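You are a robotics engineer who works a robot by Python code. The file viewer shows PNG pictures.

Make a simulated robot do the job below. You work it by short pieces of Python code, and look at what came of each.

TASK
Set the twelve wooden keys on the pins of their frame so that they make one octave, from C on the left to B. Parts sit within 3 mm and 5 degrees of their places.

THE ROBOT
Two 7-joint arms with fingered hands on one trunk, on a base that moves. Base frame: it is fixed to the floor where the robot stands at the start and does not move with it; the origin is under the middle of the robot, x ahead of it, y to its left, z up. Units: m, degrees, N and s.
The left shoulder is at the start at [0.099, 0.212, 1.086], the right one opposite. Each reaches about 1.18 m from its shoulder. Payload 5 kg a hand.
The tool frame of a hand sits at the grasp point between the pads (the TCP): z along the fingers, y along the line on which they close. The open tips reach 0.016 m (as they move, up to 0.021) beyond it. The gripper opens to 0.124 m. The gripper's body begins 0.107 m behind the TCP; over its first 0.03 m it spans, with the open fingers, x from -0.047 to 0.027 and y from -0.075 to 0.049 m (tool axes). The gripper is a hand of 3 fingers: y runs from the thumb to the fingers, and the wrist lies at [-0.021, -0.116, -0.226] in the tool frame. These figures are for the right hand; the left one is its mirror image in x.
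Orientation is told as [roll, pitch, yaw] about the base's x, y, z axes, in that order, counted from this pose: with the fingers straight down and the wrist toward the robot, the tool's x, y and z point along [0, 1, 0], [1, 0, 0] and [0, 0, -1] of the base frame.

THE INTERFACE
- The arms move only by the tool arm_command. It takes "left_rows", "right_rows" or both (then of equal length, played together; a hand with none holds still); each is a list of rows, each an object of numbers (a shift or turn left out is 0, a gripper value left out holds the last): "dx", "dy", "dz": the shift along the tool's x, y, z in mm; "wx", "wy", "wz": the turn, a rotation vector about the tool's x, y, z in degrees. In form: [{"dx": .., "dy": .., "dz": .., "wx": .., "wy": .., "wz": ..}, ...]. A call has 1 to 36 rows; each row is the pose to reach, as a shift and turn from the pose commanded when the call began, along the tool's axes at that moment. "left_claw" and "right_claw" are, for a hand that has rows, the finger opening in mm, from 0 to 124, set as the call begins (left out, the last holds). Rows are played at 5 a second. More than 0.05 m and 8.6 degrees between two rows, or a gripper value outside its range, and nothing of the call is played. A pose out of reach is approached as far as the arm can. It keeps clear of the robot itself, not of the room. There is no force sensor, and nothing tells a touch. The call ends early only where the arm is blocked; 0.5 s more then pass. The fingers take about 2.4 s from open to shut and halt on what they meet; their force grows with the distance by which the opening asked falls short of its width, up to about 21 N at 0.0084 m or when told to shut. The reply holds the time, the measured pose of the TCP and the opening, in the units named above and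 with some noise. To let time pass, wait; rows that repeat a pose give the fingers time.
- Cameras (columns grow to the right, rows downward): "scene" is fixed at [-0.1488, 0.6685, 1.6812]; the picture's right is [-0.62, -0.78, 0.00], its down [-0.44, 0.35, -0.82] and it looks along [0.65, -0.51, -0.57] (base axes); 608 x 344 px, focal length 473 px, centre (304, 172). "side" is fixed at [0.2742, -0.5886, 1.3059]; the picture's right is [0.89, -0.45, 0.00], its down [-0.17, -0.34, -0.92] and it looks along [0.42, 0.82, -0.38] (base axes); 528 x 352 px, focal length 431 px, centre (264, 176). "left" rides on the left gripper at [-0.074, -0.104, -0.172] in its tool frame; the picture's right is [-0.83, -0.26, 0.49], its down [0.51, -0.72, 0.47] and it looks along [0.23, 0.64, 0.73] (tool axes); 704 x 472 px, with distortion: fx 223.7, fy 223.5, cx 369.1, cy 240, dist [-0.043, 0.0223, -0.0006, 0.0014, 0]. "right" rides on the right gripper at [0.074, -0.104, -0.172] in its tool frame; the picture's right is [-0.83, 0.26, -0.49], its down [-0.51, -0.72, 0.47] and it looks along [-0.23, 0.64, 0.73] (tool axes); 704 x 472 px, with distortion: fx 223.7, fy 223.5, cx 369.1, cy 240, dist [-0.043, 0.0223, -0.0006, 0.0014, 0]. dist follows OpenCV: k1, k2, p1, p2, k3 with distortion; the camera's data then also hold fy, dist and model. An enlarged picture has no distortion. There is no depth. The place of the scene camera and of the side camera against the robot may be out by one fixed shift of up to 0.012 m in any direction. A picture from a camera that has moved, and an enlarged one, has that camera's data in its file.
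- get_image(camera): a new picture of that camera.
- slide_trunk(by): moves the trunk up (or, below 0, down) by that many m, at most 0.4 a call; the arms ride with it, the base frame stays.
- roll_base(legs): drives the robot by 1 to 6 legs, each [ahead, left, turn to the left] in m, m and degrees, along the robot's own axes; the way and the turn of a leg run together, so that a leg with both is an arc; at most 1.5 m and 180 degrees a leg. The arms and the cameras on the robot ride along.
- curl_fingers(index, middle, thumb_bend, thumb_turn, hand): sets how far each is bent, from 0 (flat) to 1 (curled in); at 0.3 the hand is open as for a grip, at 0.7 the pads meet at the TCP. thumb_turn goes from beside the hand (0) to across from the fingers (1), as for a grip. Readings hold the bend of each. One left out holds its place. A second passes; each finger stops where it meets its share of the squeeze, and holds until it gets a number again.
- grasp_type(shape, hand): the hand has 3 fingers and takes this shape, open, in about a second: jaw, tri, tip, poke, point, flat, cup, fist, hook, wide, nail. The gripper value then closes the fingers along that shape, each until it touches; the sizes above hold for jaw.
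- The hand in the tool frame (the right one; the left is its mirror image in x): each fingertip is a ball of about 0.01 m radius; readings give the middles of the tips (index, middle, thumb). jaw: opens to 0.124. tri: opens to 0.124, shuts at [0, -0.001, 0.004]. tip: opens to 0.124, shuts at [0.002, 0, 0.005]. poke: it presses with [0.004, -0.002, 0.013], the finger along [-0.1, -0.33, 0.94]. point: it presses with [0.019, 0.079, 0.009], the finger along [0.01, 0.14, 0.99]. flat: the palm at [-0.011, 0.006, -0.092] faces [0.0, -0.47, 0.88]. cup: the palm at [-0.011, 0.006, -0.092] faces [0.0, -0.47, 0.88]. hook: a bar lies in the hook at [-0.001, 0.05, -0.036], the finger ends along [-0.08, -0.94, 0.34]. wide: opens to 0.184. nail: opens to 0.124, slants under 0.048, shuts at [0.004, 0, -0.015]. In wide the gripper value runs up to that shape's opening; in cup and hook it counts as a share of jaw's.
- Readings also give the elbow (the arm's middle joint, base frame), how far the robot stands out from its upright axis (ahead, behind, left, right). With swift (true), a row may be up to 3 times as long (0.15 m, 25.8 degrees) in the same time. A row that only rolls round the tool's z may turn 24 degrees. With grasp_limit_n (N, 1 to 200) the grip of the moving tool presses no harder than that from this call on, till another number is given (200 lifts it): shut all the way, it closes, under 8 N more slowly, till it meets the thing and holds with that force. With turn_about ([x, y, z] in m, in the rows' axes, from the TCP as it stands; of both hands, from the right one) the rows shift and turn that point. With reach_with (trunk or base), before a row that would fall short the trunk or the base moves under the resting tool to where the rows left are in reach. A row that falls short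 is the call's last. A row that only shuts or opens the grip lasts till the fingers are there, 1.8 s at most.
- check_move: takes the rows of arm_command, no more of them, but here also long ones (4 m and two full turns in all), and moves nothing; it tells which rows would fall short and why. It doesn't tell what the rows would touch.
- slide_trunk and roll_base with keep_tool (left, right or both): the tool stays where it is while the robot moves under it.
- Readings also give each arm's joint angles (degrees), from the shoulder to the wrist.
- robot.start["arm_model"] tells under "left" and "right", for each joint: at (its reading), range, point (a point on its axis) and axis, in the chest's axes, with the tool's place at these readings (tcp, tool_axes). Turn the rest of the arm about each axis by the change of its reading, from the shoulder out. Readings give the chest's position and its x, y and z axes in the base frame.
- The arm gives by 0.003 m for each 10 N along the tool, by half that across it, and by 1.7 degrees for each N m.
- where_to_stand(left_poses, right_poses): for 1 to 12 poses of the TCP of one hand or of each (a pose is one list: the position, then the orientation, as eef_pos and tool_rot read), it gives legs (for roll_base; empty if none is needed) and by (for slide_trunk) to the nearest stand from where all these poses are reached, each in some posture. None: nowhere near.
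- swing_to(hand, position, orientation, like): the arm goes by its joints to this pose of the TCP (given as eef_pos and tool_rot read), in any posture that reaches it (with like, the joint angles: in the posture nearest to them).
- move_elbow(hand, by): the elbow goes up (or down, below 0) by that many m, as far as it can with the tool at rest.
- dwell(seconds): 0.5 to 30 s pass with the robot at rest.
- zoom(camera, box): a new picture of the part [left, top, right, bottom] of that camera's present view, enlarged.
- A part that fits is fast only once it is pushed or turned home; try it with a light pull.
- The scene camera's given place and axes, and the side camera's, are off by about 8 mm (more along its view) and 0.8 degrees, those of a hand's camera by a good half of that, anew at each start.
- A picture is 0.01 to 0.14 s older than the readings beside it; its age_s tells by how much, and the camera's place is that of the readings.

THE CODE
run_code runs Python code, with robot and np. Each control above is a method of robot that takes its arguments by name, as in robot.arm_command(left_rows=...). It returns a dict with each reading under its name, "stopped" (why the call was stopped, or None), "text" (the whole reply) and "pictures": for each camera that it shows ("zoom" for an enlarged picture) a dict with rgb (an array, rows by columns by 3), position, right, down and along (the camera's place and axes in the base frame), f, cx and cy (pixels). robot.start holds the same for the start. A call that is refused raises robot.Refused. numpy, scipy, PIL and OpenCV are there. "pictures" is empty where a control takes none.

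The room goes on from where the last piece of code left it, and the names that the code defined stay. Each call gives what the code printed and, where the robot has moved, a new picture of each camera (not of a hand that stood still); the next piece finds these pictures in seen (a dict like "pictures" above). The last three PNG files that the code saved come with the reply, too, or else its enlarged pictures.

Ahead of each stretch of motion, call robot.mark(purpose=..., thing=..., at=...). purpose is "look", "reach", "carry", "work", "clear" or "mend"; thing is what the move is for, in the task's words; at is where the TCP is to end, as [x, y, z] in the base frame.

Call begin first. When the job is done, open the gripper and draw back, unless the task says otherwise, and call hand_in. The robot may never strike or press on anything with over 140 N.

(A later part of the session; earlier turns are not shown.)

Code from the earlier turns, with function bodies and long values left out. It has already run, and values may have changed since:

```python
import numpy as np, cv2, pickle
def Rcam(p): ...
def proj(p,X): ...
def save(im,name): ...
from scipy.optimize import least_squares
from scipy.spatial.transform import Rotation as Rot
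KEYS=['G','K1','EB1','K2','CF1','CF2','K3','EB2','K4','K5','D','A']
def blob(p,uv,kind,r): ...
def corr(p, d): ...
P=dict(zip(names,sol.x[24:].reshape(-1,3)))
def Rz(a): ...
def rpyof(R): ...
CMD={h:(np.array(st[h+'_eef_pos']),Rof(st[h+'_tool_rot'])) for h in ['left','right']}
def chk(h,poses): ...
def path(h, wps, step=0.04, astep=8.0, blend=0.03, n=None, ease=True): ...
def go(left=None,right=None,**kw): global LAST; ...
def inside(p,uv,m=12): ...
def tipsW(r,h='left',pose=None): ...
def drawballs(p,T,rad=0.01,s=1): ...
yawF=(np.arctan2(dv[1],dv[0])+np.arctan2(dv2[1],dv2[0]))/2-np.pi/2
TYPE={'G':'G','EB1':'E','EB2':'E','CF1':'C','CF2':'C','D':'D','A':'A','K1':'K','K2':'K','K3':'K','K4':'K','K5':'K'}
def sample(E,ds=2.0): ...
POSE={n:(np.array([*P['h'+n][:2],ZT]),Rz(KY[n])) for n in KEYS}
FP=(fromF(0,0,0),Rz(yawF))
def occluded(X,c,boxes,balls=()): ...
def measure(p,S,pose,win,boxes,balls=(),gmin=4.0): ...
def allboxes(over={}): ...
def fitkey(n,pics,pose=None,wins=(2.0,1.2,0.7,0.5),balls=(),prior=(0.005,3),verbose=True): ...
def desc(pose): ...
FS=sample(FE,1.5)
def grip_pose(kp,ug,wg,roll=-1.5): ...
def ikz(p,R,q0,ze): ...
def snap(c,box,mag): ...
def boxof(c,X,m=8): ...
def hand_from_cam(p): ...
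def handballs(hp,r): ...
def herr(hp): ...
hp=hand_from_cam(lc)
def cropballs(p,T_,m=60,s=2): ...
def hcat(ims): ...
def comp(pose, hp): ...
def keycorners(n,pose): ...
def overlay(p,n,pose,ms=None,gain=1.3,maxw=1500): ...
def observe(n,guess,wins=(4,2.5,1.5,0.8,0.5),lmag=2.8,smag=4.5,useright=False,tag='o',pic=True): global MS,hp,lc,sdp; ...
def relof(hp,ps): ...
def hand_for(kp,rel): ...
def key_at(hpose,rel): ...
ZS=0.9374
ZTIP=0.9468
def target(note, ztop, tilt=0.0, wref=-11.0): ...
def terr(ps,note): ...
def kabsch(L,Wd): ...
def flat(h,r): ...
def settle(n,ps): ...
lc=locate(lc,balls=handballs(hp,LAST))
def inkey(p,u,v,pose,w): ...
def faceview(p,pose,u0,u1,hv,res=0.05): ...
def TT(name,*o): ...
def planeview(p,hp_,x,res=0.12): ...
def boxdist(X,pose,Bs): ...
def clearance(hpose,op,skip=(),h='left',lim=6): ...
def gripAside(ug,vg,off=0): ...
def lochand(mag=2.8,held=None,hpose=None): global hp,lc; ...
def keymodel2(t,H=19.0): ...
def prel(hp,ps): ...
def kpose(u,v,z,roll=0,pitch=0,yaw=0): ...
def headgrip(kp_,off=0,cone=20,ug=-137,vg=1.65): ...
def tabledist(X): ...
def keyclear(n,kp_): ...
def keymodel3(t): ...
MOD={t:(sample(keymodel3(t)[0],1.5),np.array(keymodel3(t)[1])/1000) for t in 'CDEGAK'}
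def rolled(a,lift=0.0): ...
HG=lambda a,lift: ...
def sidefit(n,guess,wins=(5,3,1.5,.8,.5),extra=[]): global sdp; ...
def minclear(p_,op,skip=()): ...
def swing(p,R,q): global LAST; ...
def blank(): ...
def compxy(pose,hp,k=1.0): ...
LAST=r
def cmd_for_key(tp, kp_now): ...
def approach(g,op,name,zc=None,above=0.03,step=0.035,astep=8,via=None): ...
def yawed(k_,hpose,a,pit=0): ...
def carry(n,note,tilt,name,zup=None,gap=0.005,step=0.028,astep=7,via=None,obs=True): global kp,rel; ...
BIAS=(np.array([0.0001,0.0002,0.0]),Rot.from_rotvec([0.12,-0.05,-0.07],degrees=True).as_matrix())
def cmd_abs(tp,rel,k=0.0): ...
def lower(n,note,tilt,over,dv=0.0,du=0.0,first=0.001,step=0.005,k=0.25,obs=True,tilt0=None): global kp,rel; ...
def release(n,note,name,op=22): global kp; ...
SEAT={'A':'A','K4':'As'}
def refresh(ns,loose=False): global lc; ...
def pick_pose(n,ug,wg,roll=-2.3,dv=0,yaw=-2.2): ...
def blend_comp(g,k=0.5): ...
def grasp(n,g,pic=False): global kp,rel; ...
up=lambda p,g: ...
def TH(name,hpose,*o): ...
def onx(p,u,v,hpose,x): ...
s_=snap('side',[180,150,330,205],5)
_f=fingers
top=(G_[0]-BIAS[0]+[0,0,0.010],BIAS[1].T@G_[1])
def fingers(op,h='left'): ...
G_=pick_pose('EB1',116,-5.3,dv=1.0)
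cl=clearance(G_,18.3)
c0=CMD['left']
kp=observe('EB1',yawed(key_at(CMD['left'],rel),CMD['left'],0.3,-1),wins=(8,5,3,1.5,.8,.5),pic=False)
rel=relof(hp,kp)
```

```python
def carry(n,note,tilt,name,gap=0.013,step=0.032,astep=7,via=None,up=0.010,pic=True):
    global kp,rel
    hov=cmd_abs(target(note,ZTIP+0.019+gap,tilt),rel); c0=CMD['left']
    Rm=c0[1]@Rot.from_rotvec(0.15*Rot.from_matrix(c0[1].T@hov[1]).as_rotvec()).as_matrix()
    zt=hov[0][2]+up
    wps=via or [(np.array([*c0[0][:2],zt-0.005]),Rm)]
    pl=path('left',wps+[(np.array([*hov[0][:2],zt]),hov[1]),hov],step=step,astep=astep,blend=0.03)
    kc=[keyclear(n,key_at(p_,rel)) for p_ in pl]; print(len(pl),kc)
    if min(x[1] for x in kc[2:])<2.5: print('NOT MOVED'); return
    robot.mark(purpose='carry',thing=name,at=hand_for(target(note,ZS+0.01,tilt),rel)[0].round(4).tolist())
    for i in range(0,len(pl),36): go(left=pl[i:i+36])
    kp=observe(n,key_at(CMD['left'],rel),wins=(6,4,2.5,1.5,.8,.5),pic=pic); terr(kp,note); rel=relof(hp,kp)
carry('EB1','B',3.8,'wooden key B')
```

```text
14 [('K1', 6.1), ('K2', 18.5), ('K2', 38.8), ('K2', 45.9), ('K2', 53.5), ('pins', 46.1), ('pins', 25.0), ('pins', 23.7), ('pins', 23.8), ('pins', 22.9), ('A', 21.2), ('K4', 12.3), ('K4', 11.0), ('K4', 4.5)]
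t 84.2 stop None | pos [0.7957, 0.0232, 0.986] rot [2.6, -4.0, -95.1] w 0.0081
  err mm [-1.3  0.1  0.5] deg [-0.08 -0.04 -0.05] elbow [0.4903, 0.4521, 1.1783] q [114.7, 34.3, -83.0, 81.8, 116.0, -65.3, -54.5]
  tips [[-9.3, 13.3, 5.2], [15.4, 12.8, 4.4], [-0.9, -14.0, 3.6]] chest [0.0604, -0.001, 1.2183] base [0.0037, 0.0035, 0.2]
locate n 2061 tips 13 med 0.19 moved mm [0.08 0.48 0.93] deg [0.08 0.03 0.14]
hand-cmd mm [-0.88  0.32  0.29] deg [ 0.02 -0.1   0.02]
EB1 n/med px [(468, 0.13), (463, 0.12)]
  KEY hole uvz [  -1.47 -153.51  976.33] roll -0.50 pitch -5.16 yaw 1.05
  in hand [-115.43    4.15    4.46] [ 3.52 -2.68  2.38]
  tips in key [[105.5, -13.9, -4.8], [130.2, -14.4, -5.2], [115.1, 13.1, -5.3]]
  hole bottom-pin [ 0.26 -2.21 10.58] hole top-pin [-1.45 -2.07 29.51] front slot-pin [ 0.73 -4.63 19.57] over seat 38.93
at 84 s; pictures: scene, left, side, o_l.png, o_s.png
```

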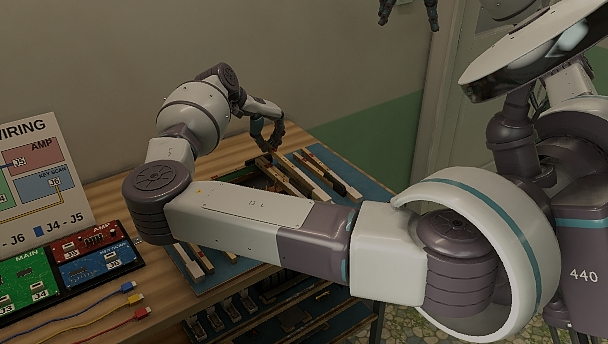

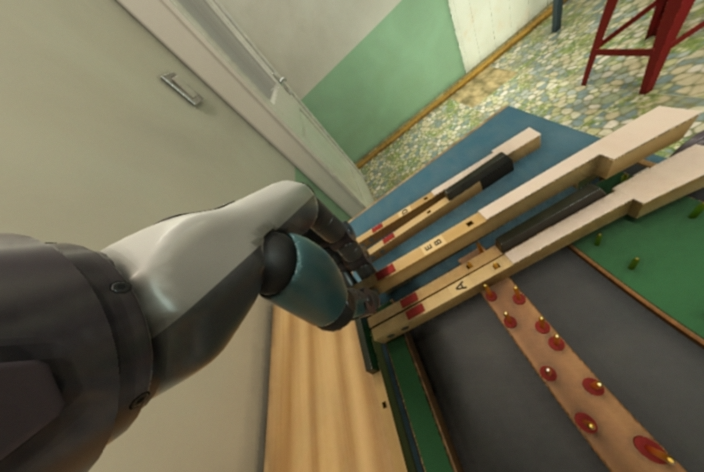

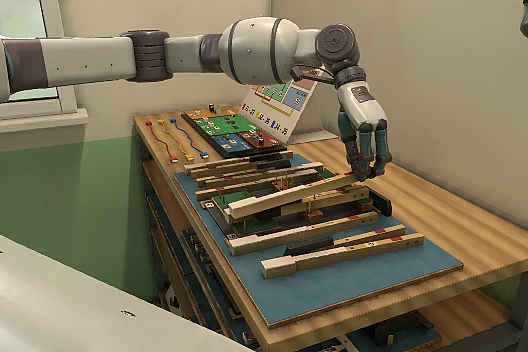

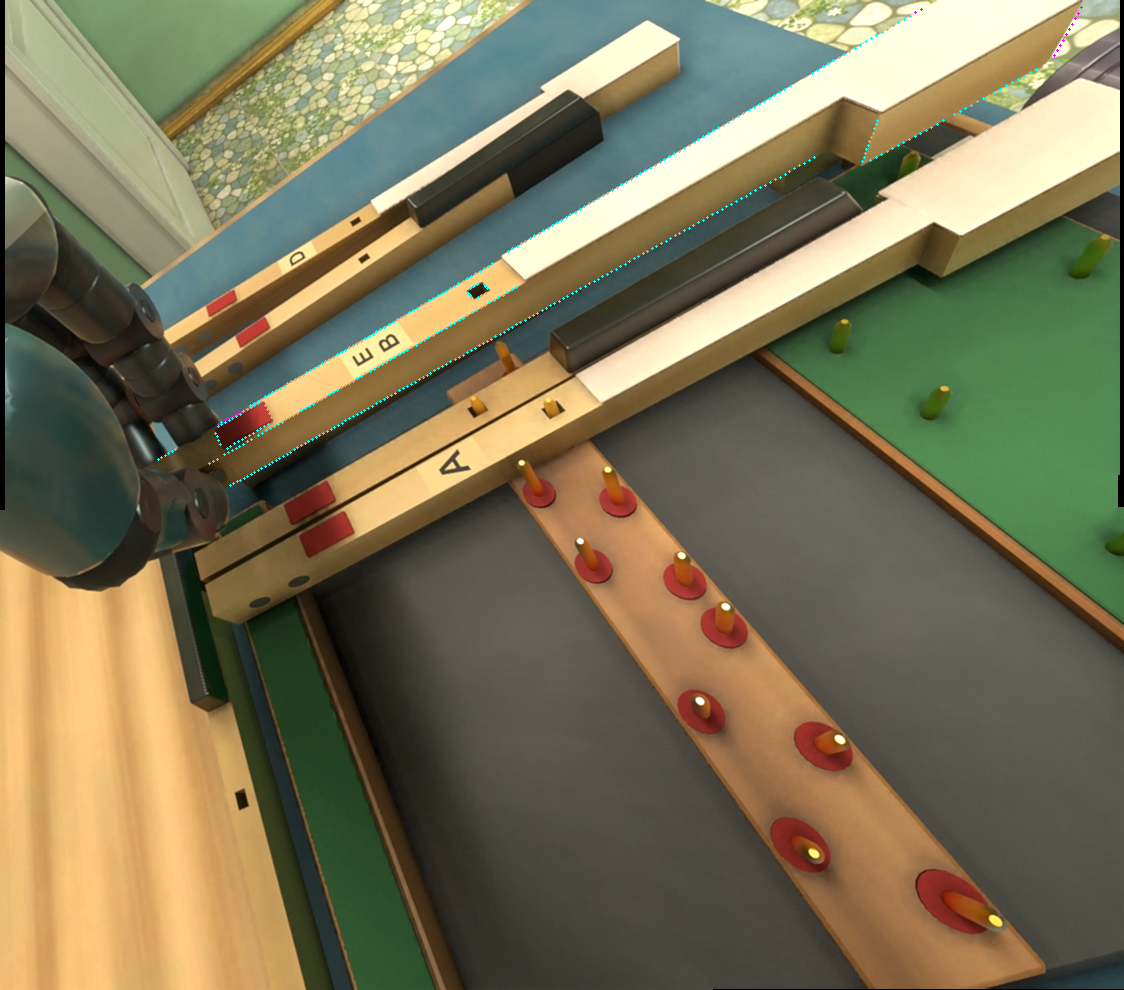

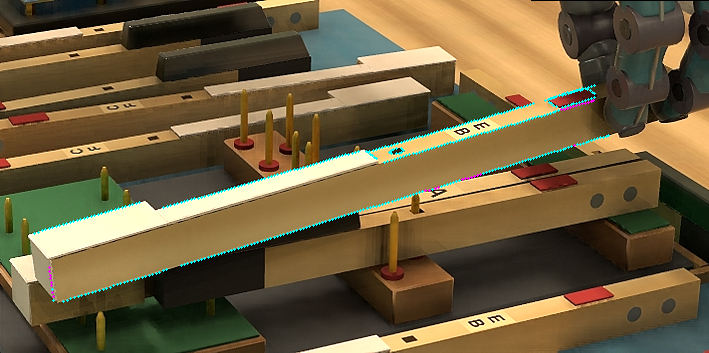

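```python
def align(n,note,tilt,gap=0.003,dv=0,dyaw=0,k=0.25,pic=False):
    global kp,rel
    def tg(z):
        p,R=target(note,z,tilt,-15); return p+Rz(yawF)@[0,dv/1000,0],Rz(np.radians(dyaw))@R
    z1=ZTIP+0.019+gap; z0=max(kp[0][2],z1)
    go(left=[cmd_abs(tg(z0+(z1-z0)*s),rel,k) for s in (0,0.4,0.85,1)])
    kp=observe(n,key_at(CMD['left'],rel),wins=(4,3,2,1.2,.8,.5),pic=pic); terr(kp,note); rel=relof(hp,kp)
    if not pic: blank()
align('EB1','B',3.8,dv=-0.1)
```

```text
t 85.2 stop None | pos [0.7971, 0.0232, 0.9753] rot [1.3, -3.6, -95.9] w 0.0065
  err mm [ 0.2  0.2 -0.2] deg [-0.05 -0.08  0.01] elbow [0.4945, 0.4458, 1.1725] q [114.1, 33.3, -83.0, 80.0, 116.6, -66.9, -55.7]
  tips [[-7.9, 13.0, 5.2], [14.4, 13.0, 4.4], [-0.9, -14.0, 3.6]] chest [0.0607, -0.0009, 1.2183] base [0.0037, 0.0035, 0.2]
locate n 1939 tips 14 med 0.16 moved mm [ 0.32 -0.16 -0.3 ] deg [0.12 0.12 0.02]
hand-cmd mm [-0.25  0.45  0.13] deg [ 0.04 -0.06 -0.07]
EB1 n/med px [(343, 0.15), (466, 0.09)]
  KEY hole uvz [  -0.91 -150.87  966.36] roll -0.32 pitch -4.82 yaw -0.11
  in hand [-115.3     3.56    6.94] [ 3.26 -3.7   2.23]
  tips in key [[106.8, -13.9, -4.4], [129.1, -14.8, -5.0], [115.0, 12.9, -4.8]]
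  hole bottom-pin [0.7  0.46 0.6 ] hole top-pin [-0.89  0.57 19.53] front slot-pin [ 1.19  0.72 10.38] over seat 28.96
at 85 s; pictures: scene, left, side, x.png
```

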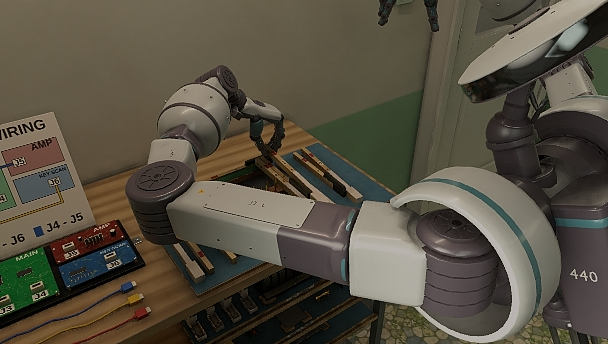

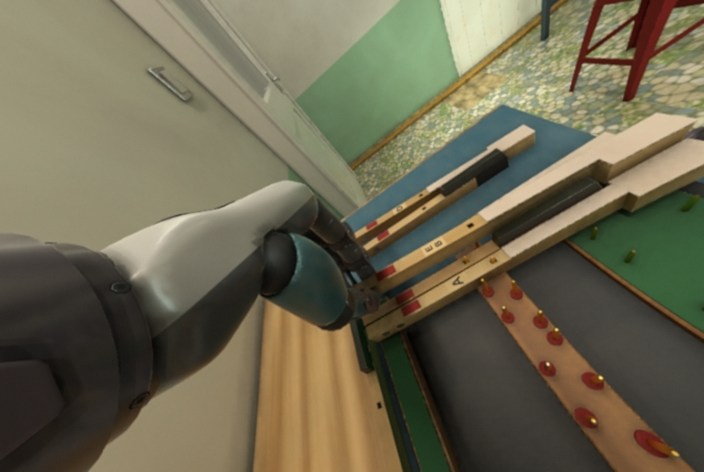

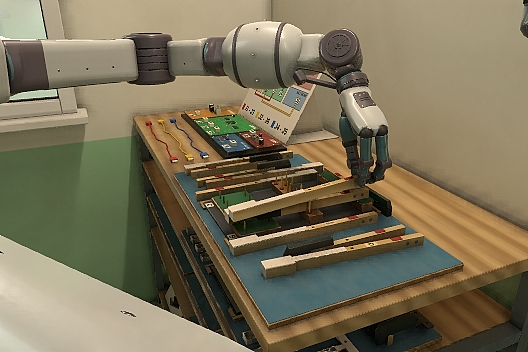

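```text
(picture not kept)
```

```python
for ov in (12,11,10): print(ov,clearance(hand_for(target('B',ZS+ov/1000,3.6),rel),8.5,skip=['EB1']))
lower('EB1','B',3.6,11.0,tilt0=4.8,dv=-0.15,first=0.002,step=0.005,k=0.4)
```

```text
12 {'K4': [14.5, 15.4, 0.5], 'A': [26.7, 27.9, 3.0]}
11 {'K4': [13.9, 14.9, -0.5], 'A': [26.3, 27.5, 2.7]}
10 {'K4': [13.4, 14.4, -1.5], 'A': [26.0, 27.1, 2.6]}
t 86.7 stop None | pos [0.7962, 0.0222, 0.9569] rot [0.0, -3.2, -95.7] w 0.0066
  err mm [-0.9 -0.5  1.8] deg [ 0.15 -0.02 -0.01] elbow [0.4973, 0.4379, 1.1662] q [112.8, 32.5, -83.7, 78.6, 116.6, -67.0, -56.5]
  tips [[-7.9, 13.0, 5.2], [14.4, 13.0, 4.4], [-0.9, -14.0, 3.6]] chest [0.0588, -0.0007, 1.2204] base [0.0037, 0.0035, 0.2]
locate n 1965 tips 12 med 0.19 moved mm [-0.8   0.2   0.12] deg [0.05 0.01 0.03]
hand-cmd mm [-0.22  0.16  0.89] deg [ 0.19 -0.01 -0.22]
EB1 n/med px [(274, 0.27), (442, 0.1)]
  KEY hole uvz [  -0.87 -151.15  949.3 ] roll -0.04 pitch -3.60 yaw -0.22
  in hand [-115.31    3.27    6.98] [ 3.12 -3.75  2.16]
  tips in key [[106.9, -14.0, -4.5], [129.1, -14.9, -5.1], [115.0, 12.7, -4.8]]
  hole bottom-pin [  0.34   0.27 -16.49] hole top-pin [-0.86  0.29  2.47] front slot-pin [ 0.62  0.77 -3.86] over seat 11.9
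  finger clearance {'K4': [14.6, 15.6, 0.4], 'A': [26.9, 28.1, 3.2]}
at 87 s; pictures: scene, left, side, o_l.png, o_s.png
```

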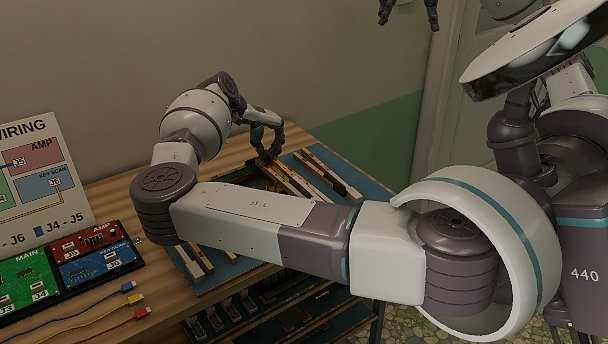

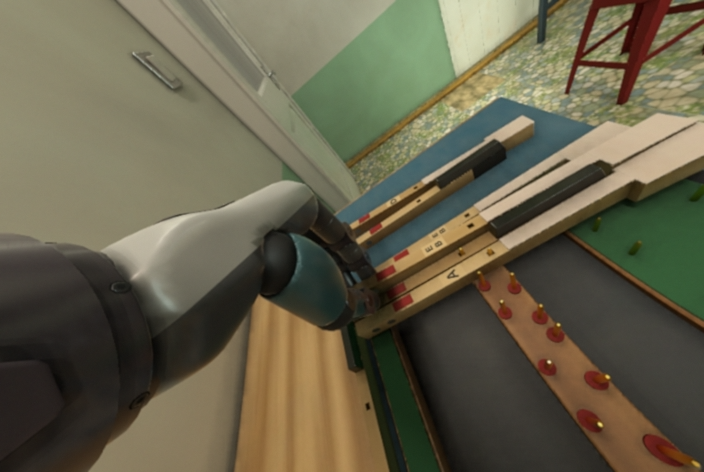

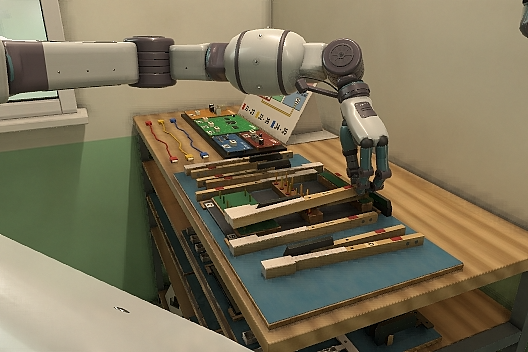

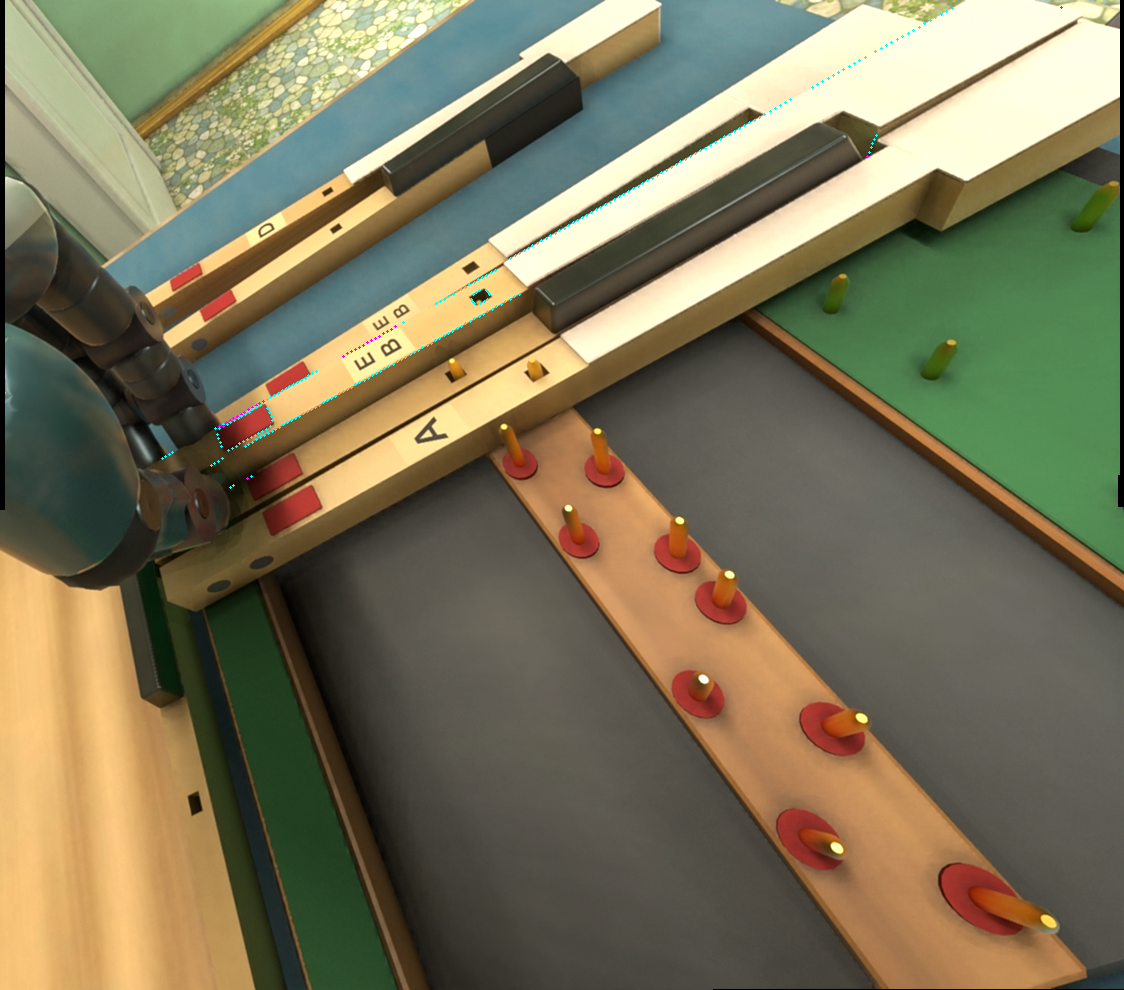

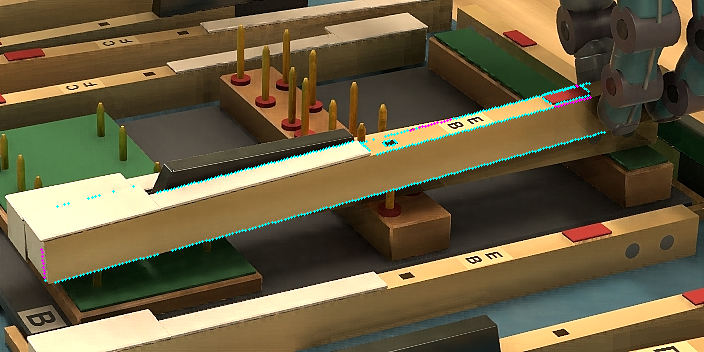

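```python
release('EB1','B','wooden key B'); SEAT['EB1']='B'; refresh(['A','K4','EB1'])
```

```text
t 88.2 stop None | pos [0.7967, 0.021, 0.9557] rot [-0.1, -3.2, -95.7] w 0.0233
  err mm [-0.4 -1.7  0.6] deg [ 0.16  0.08 -0.01] elbow [0.4995, 0.4381, 1.1664] q [112.7, 32.4, -83.7, 78.6, 116.7, -67.0, -56.4]
  tips [[-7.9, 21.2, 4.8], [16.2, 20.6, 4.0], [0.1, -20.6, 3.1]] chest [0.059, -0.001, 1.2204] base [0.0037, 0.0035, 0.2]
locate n 1812 tips 1 med 0.48 moved mm [ 4.99 -1.98 -4.11] deg [ 0.05  0.98 -0.99]
hand-cmd mm [ 1.05 -5.18 -3.62] deg [ 0.13  1.04 -1.26]
EB1 n/med px [(301, 0.25), (498, 0.13)]
  KEY hole uvz [   0.86 -151.93  937.94] roll 0.00 pitch -0.23 yaw -0.49
  in hand [-115.1     0.36   15.77] [ 3.27 -1.47  3.05]
  tips in key [[106.2, -26.0, 9.8], [130.3, -26.7, 10.0], [116.4, 15.3, 8.8]]
  hole bottom-pin [  0.95  -0.49 -27.89] hole top-pin [ 0.88 -0.49 -8.89] front slot-pin [ 1.    0.65 -7.45] over seat 0.54
A hole uvz [   0.61 -124.61  938.14] roll -0.32 pitch -0.28 yaw -0.00 [(244, 0.11), (482, 0.13)]
K4 hole uvz [  18.97 -139.21  937.78] roll 2.55 pitch -0.38 yaw -0.87 [(203, 0.31), (197, 0.28)]
EB1 hole uvz [   0.84 -151.93  937.95] roll 0.12 pitch -0.23 yaw -0.49 [(498, 0.12), (299, 0.25)]
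at 88 s; pictures: scene, left, side, o_l.png, o_s.png
```

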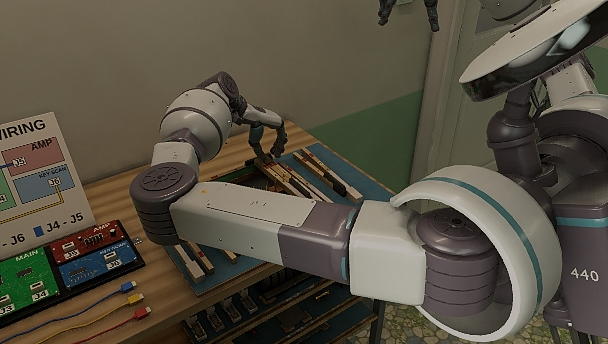

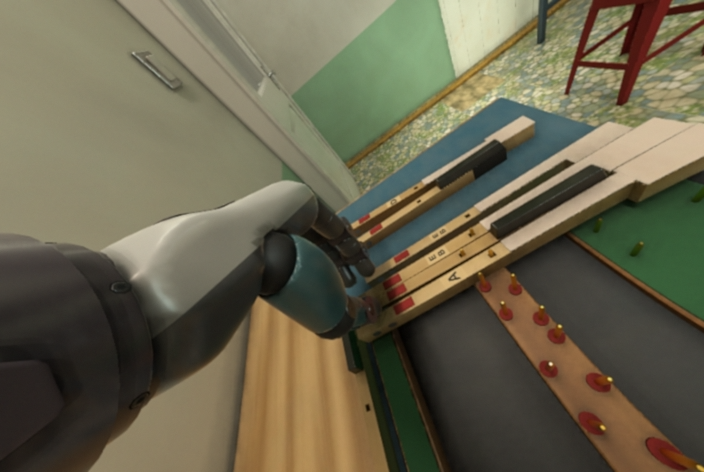

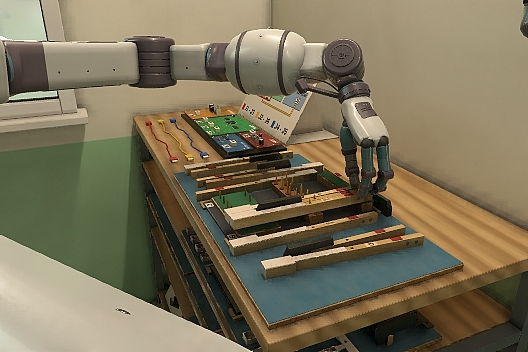

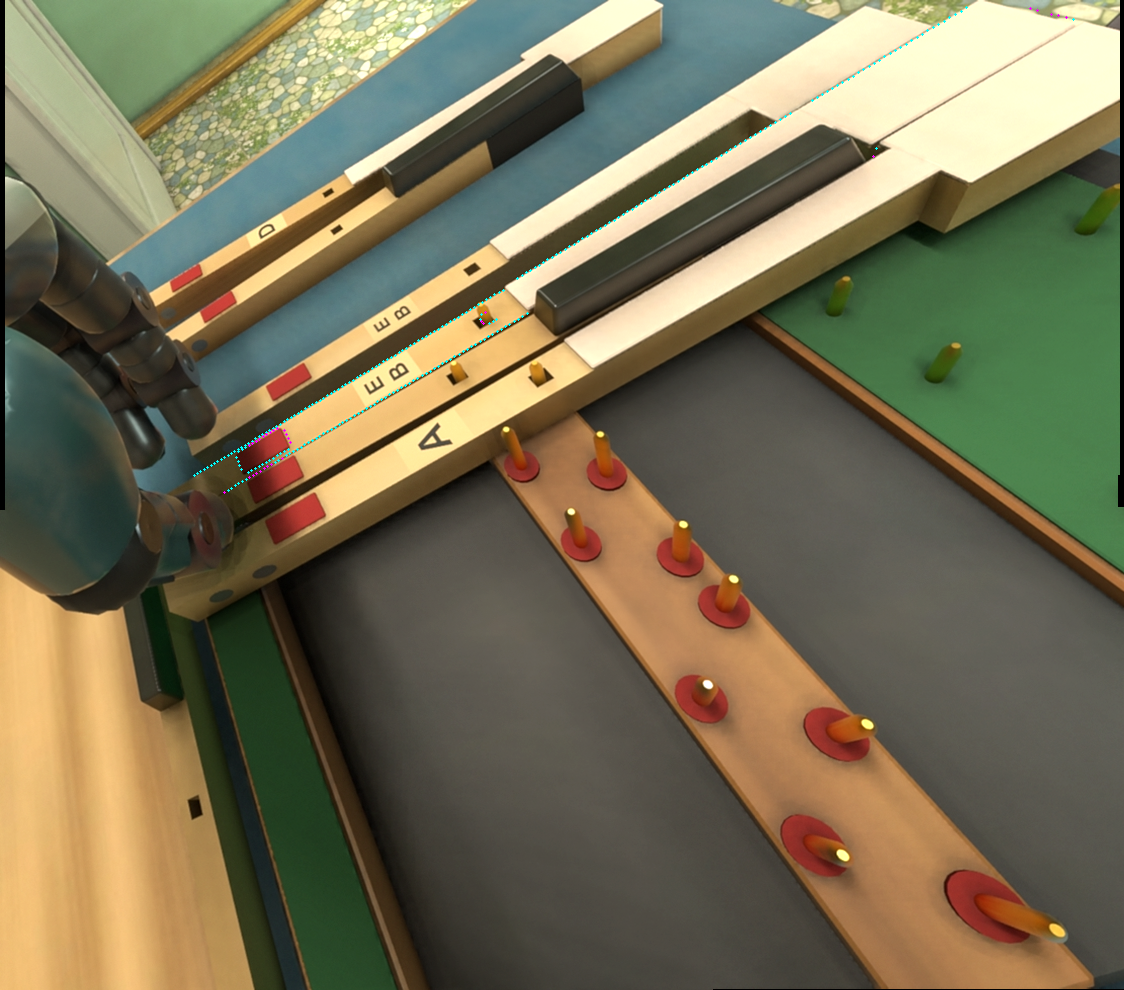

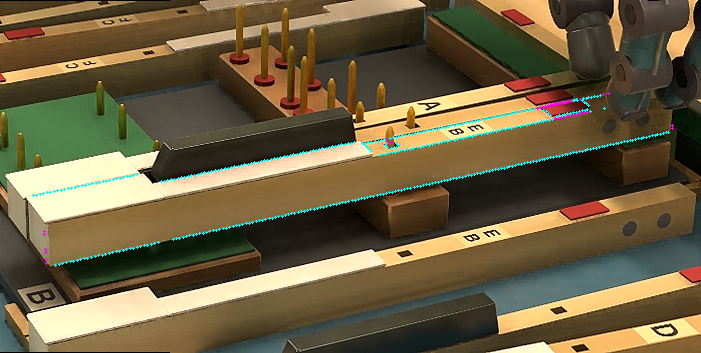

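```python
def pinmodel(c):
    E=[]
    for n in P:
        if n[0] not in 'bf': continue
        x=P[n]; d=(x-c)*[1,1,0]; d/=np.linalg.norm(d); s=np.array([-d[1],d[0],0]); z0=0.9205 if n[0]=='b' else 0.9105
        for sg in(1,-1):
            a=x+sg*s*0.0017; E.append((np.array([*a[:2],z0])*1000,np.array([*a[:2],x[2]-0.0035])*1000,[-d],'pin'))
    return sample(E,1.5)
ID=(np.zeros(3),np.eye(3))
def locate(p,held=None,hpose=None,wins=(2.5,1.5,0.8,0.5),balls=(),verbose=True,useseated=False):
    over={held:hpose} if held else {}; bx=allboxes(over)
    objs=[(FS,FP)]+[(MOD[TYPE[n]][0],POSE[n]) for n in KEYS if n!=held and (useseated or n not in SEAT)]
    p0=p
    for win in wins:
        X,U,N=[],[],[]
        for S,ps in objs+([(pinmodel(p['position']),ID)] if win<1 else []):
            i,u,nn=measure(p,S,ps,win,bx,balls); X.append(S['X'][i]@ps[1].T+ps[0]); U.append(u); N.append(nn)
        tips=[n for n in P if n[0] in 'bf']; TX=np.array([P[n] for n in tips]); oc=occluded(TX+[0,0,3e-4],p['position'],bx,balls); nt=0
        for n,x,o_ in zip(tips,TX,oc):
            uv=proj(p,x)[0]
            if o_ or not inside(p,uv,24): continue
            q=blob(p,uv,'t',18)
            if q is not None and np.linalg.norm(q-uv)<(7 if win>1 else 3):
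                nt+=1
                for k in range(8): X.append([x,x]); U.append([q,q]); N.append(np.eye(2))
        X,U,N=np.vstack(X),np.vstack(U),np.vstack(N)
        f=lambda d: np.concatenate([((proj(corr(p,d),X)-U)*N).sum(1),d[:3]/0.0007,d[3:]/np.radians(0.2)])
        s=least_squares(f,np.zeros(6),loss='cauchy',f_scale=max(0.6,win),x_scale=0.001); p=corr(p,s.x)
    if verbose: print('locate n',len(X),'tips',nt,'med',round(float(np.median(np.abs(s.fun))),2),'moved mm',((p['position']-p0['position'])*1000).round(2),'deg',Rot.from_matrix(Rcam(p).T@Rcam(p0)).as_rotvec(degrees=True).round(2))
    return p
lochand(); refresh(['A','K4','EB1']); refresh(['A','K4','EB1']); terr(POSE['EB1'],'B')
for ug in (96,100,104):
    G_=pick_pose('K3',ug,-5.4); print(ug,G_[0],rpyof(G_[1]).round(1),clearance(G_,22))
blank()
```

```text
locate n 1757 tips 12 med 0.19 moved mm [-1.55  0.73 -0.64] deg [0.16 0.03 0.06]
hand-cmd mm [-0.32 -0.95  0.72] deg [ 0.23  0.09 -0.21]
A hole uvz [  -0.34 -123.93  937.75] roll 0.38 pitch -0.03 yaw 0.52 [(241, 0.06), (504, 0.18)]
K4 hole uvz [  18.68 -138.49  937.64] roll 0.78 pitch -0.07 yaw -0.53 [(204, 0.36), (200, 0.18)]
EB1 hole uvz [   0.86 -151.56  937.75] roll -0.36 pitch -0.03 yaw -0.19 [(504, 0.13), (306, 0.2)]
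A hole uvz [  -0.33 -123.93  937.74] roll 0.37 pitch -0.03 yaw 0.52 [(242, 0.07), (504, 0.18)]
K4 hole uvz [  18.7  -138.57  937.5 ] roll 1.49 pitch -0.15 yaw -0.47 [(205, 0.55), (201, 0.26)]
EB1 hole uvz [   0.86 -151.56  937.76] roll -0.33 pitch -0.04 yaw -0.18 [(504, 0.11), (306, 0.21)]
  hole bottom-pin [  0.89  -0.23 -28.07] hole top-pin [ 0.88 -0.12 -9.07] front slot-pin [ 0.91  0.2  -7.2 ] over seat 0.36
96 [0.8585 0.2007 0.9089] [-0.  -2.3 -5.5] {'CF2': [51.2, 50.2, 2.6], 'K3': [5.1, 6.2, 3.4], 'frame': [26.0, 33.0, -1.6], 'mat': [1.0, 0.6, 0.3]}
100 [0.8588 0.2047 0.9089] [-0.  -2.3 -5.5] {'CF2': [50.3, 50.2, 1.0], 'K3': [5.1, 6.2, 3.4], 'frame': [26.0, 35.1, 1.6], 'mat': [1.0, 0.6, 0.3]}
104 [0.859  0.2087 0.9089] [-0.  -2.3 -5.5] {'CF2': [49.6, 50.2, 0.7], 'K3': [5.1, 6.2, 3.4], 'frame': [26.4, 37.5, 5.2], 'mat': [1.0, 0.6, 0.3]}
at 88 s; pictures: x.png
```

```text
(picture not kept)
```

```python
G_=pick_pose('K3',100,-5.4,dv=0.6); print(clearance(G_,20))
def approach(g,op,name,zc=None,above=0.03,step=0.035,astep=8,via=None):
    c0=CMD['left']; pre=(g[0]+[0,0,above],g[1]); zc=zc or max(0.975,c0[0][2]+0.022)
    wps=[(np.array([*c0[0][:2],zc]),c0[1])]+(via or [])+[(np.array([*g[0][:2],max(zc-0.01,pre[0][2]+0.012)]),g[1]),pre]
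    pl=path('left',wps,step=step,astep=astep,blend=0.03)
    mc=[minclear(p_,op) for p_ in pl]; print(len(pl),'rows; clear',mc[:3],min(mc[3:],key=lambda x:x[1]))
    t=chk('left',pl[:36])['text'].split('\n')[0]
    if min(x[1] for x in mc[2:])<3 or 'every row' not in t: print('NOT MOVED',t); return
    robot.mark(purpose='reach',thing=name,at=g[0].round(4).tolist())
    go(left=pl,left_claw=op); lochand(); blank()
approach(G_,20,'black wooden key for G sharp')
```

```text
{'CF2': [48.7, 48.6, 1.2], 'K3': [3.5, 4.6, 3.0], 'frame': [24.4, 33.9, 1.6], 'mat': [0.9, 0.5, 0.3]}
15 rows; clear [('A', 10.9), ('A', 20.7), ('EB1', 20.8)] ('frame', 16.8)
t 91.7 stop None | pos [0.8576, 0.2046, 0.9394] rot [-0.3, -2.2, -5.6] w 0.0194
  err mm [-0.6 -0.1  0.5] deg [-0.29  0.13 -0.09] elbow [0.421, 0.5447, 1.2224] q [122.1, 48.3, -99.9, 97.5, 59.3, -55.4, 55.3]
  tips [[-7.9, 18.8, 4.8], [14.9, 20.1, 4.6], [0.1, -20.6, 3.1]] chest [0.0592, -0.0011, 1.2199] base [0.0037, 0.0035, 0.2]
locate n 869 tips 0 med 0.44 moved mm [-1.37  0.44 -0.19] deg [ 0.5  -0.17  0.3 ]
hand-cmd mm [0.18 0.16 2.28] deg [ 0.27 -0.32 -0.04]
at 92 s; pictures: scene, left, side, x.png
```

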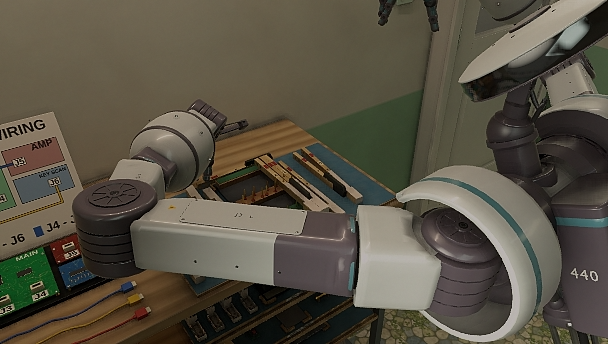

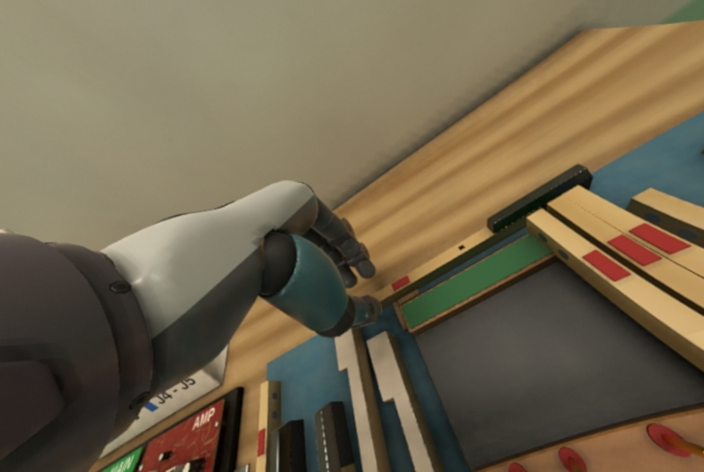

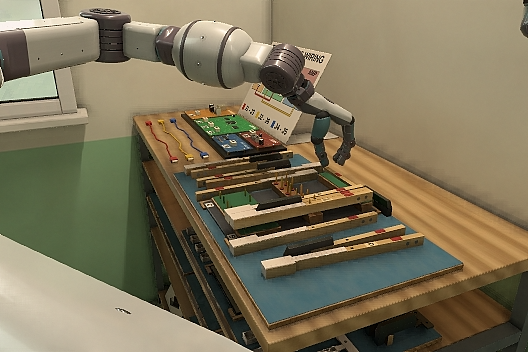

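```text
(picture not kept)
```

```python
def rightview(box=[0,40,330,330],mag=3.5,**kw): return locate(snap('right',box,mag),wins=(4,2,1,.6,.5),balls=handballs(CMD['left'],LAST),**kw)
rc=rightview(); s_=snap('side',[180,140,400,215],5)
for n in ['CF1','CF2','K2','K1','G','K3']:
    ps,ms,es=fitkey(n,[s_,rc],wins=(3,1.5,.8,.5),balls=handballs(CMD['left'],LAST),prior=(0.002,1)); print('  ',desc(ps),'| was',desc(POSE[n]))
    if n=='CF1': POSE[n]=settle(n,ps)
bl=handballs(CMD['left'],LAST)
lc=locate(snap('left',[230,150,704,472],2.8),balls=bl,wins=(4,2.5,1.5,.8,.5)); hp=hand_from_cam(lc); print(herr(hp))
a=snap('side',[300,110,370,180],6); T_=tipsW(LAST,pose=hp); im=drawballs(a,T_,s=2)
C,rad,k=fingers(20); 
for c_,r_ in zip(C@hp[1].T+hp[0],rad):
    u=(proj(a,c_)[0]+.5)*2-.5; cv2.circle(im,(int(u[0]),int(u[1])),int(r_*a['f']*2/((c_-a['position'])@a['along'])),(0,255,255),1)
save(im,'z1.png')
```

```text
locate n 4853 tips 16 med 0.17 moved mm [ 1.53  0.49 -0.61] deg [ 0.06 -0.02 -0.06]
CF1 n/med px [(377, 0.12), (481, 0.11)]
   hole uvz [  5.73  84.98 909.96] roll -0.24 pitch -0.03 yaw 176.87 | was hole uvz [  5.34  85.17 909.87] roll 0.00 pitch 0.00 yaw 177.34
CF2 n/med px [(491, 0.07), (543, 0.07)]
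   hole uvz [-31.74  41.63 909.91] roll -0.26 pitch 0.01 yaw 179.90 | was hole uvz [-31.72  41.66 909.87] roll 0.00 pitch 0.00 yaw 179.87
K2 n/med px [(289, 0.09), (285, 0.09)]
   hole uvz [-28.35 113.85 909.99] roll -0.51 pitch -0.01 yaw -178.82 | was hole uvz [-28.31 114.04 909.87] roll 0.00 pitch 0.00 yaw -178.88
K1 n/med px [(361, 0.14), (427, 0.1)]
   hole uvz [-27.81 168.33 910.02] roll -0.16 pitch 0.03 yaw -179.94 | was hole uvz [-27.74 168.47 909.87] roll 0.00 pitch 0.00 yaw 180.00
G n/med px [(301, 0.12), (393, 0.1)]
   hole uvz [ -0.02 200.68 910.19] roll 0.78 pitch 0.00 yaw 0.09 | was hole uvz [  0.04 201.18 909.87] roll 0.00 pitch 0.00 yaw -0.00
K3 n/med px [(240, 0.16), (361, 0.13)]
   hole uvz [164.24 -67.69 910.17] roll -0.57 pitch 0.01 yaw 90.04 | was hole uvz [164.42 -67.49 909.87] roll 0.00 pitch 0.00 yaw 90.01
locate n 1083 tips 1 med 0.26 moved mm [ 0.55  2.85 -0.8 ] deg [-0.02  0.16  0.04]
hand-cmd mm [1.43 0.43 0.3 ] deg [-0.26  0.01 -0.29]
at 92 s; pictures: z1.png
```

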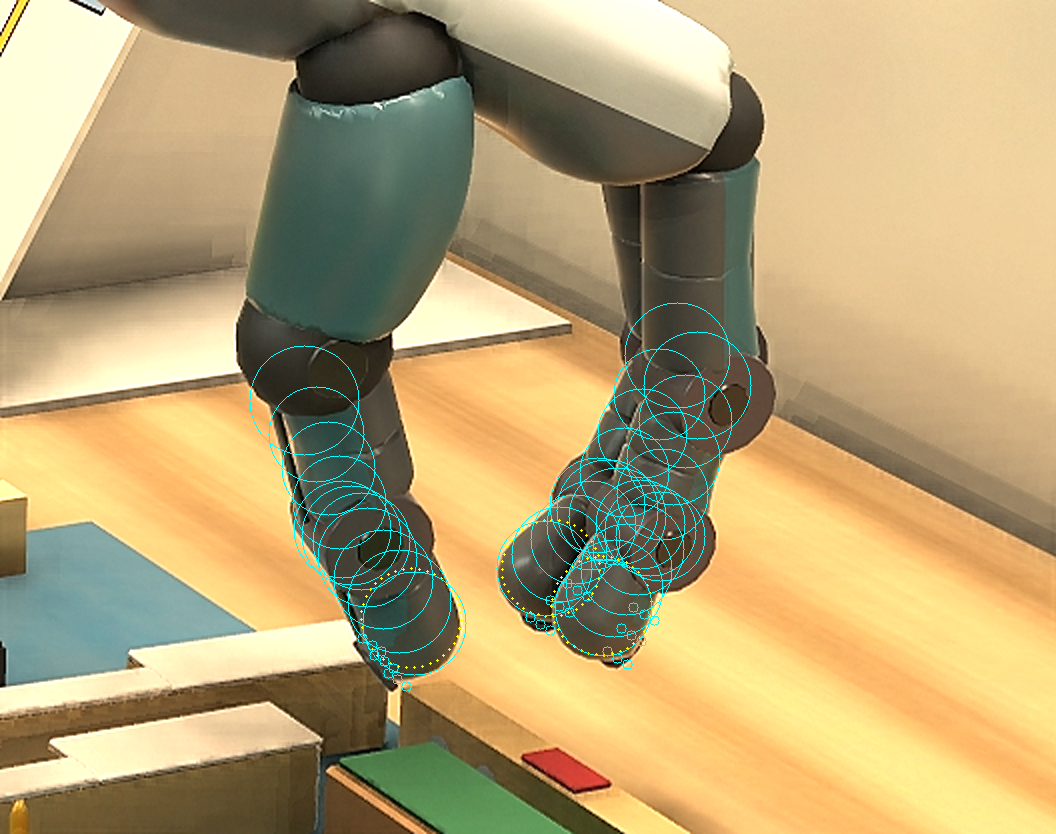

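```python
G_=pick_pose('K3',100,-5.4,dv=0.0); print(clearance(G_,19.6))
LBOX=[240,120,704,472]
grasp('K3',G_)
```

```text
{'CF2': [49.1, 49.0, 1.7], 'K3': [3.9, 5.0, 2.2], 'frame': [24.8, 34.2, 1.6], 'mat': [0.9, 0.5, 0.3]}
t 92.7 stop None | pos [0.8586, 0.2043, 0.9093] rot [-0.3, -2.5, -5.2] w 0.0195
  err mm [ 0.6 -0.1  0.5] deg [-0.39 -0.19  0.13] elbow [0.4251, 0.5425, 1.2091] q [120.8, 48.0, -101.2, 97.3, 56.8, -53.9, 57.6]
  tips [[-7.9, 18.8, 4.8], [14.9, 20.1, 4.6], [0.1, -20.6, 3.1]] chest [0.0596, 0.0002, 1.2176] base [0.0037, 0.0035, 0.2]
t 93.8 stop None | pos [0.8586, 0.2045, 0.9096] rot [-0.2, -2.5, -5.1] w 0.0066
  err mm [0.6 0.1 0.8] deg [-0.29 -0.2   0.23] elbow [0.4241, 0.5423, 1.2122] q [120.8, 48.0, -101.2, 97.3, 56.8, -53.9, 57.6]
  tips [[-8.9, 12.1, 6.0], [14.3, 12.8, 4.1], [0.0, -15.2, 4.0]] chest [0.0595, 0.0002, 1.2176] base [0.0037, 0.0035, 0.2]
locate n 501 tips 0 med 0.3 moved mm [-0.39  1.15  0.53] deg [-0.03 -0.1  -0.12]
hand-cmd mm [0.27 0.78 0.99] deg [-0.31 -0.13 -0.11]
K3 n/med px [(289, 0.11), (186, 0.19)]
  KEY hole uvz [161.96 -67.62 910.98] roll -1.82 pitch 0.16 yaw 89.83
  in hand [-100.57    0.51   -0.8 ] [ 0.6  -0.15  1.94]
  tips in key [[91.2, -14.8, -6.9], [114.4, -16.2, -5.0], [101.0, 12.2, -5.2]]
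at 94 s; pictures: scene, left, side, x.png
```

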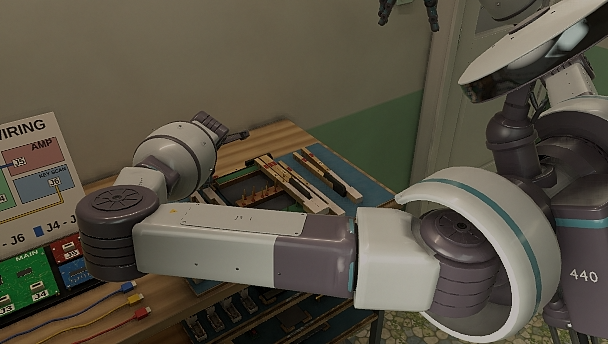

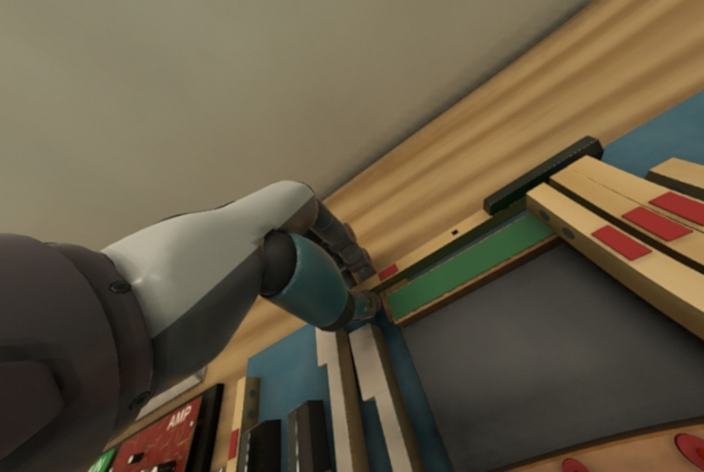

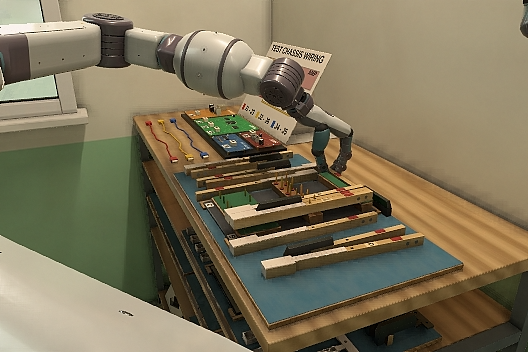

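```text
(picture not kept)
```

```python
rel=(np.array([-0.1005,0.002,0.0010]),np.diag([1.,-1,-1])@Rot.from_euler('xyz',[2.0,-1.0,2.0],degrees=True).as_matrix())
c0=CMD['left']
carry('K3','Gs',4.3,'black wooden key for G sharp',gap=0.011,via=[(np.array([*c0[0][:2],0.992]),c0[1])],step=0.028,astep=6.5)
```

```text
19 [('mat', 5.3), ('EB1', 14.8), ('EB1', 15.7), ('EB1', 29.6), ('EB1', 31.9), ('EB1', 31.5), ('EB1', 30.9), ('EB1', 30.4), ('EB1', 29.8), ('pins', 27.6), ('pins', 20.8), ('K4', 17.1), ('K4', 14.1), ('K4', 12.4), ('K4', 9.9), ('K4', 9.2), ('K4', 10.2), ('K4', 16.5), ('A', 9.4)]
t 98.1 stop None | pos [0.8015, 0.0631, 0.9851] rot [3.4, -2.1, -95.3] w 0.0063
  err mm [-0.5  0.6  1.5] deg [-0.1  -0.06  0.11] elbow [0.4809, 0.47, 1.1902] q [116.0, 36.7, -85.2, 81.5, 116.9, -66.2, -57.7]
  tips [[-8.3, 11.7, 5.8], [16.6, 11.6, 3.9], [0.1, -14.0, 3.7]] chest [0.0604, -0.0003, 1.22] base [0.0037, 0.0035, 0.2]
locate n 1876 tips 17 med 0.24 moved mm [ 0.54  0.55 -0.09] deg [ 0.19 -0.07  0.07]
hand-cmd mm [0.09 0.44 1.09] deg [ 0.01 -0.23  0.06]
K3 n/med px [(349, 0.11), (343, 0.06)]
  KEY hole uvz [  17.61 -108.79  974.94] roll 1.14 pitch -5.94 yaw -1.15
  in hand [-100.28   -0.35    3.57] [ 3.16 -2.4   0.67]
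  tips in key [[91.7, -13.4, -5.3], [116.6, -13.6, -4.5], [100.4, 12.2, -5.0]]
  hole bottom-pin [1.6  2.59 9.29] hole top-pin [-0.38  2.25 28.18] front slot-pin [ 2.14  4.55 20.16] over seat 37.54
at 98 s; pictures: scene, left, side, o_l.png, o_s.png
```

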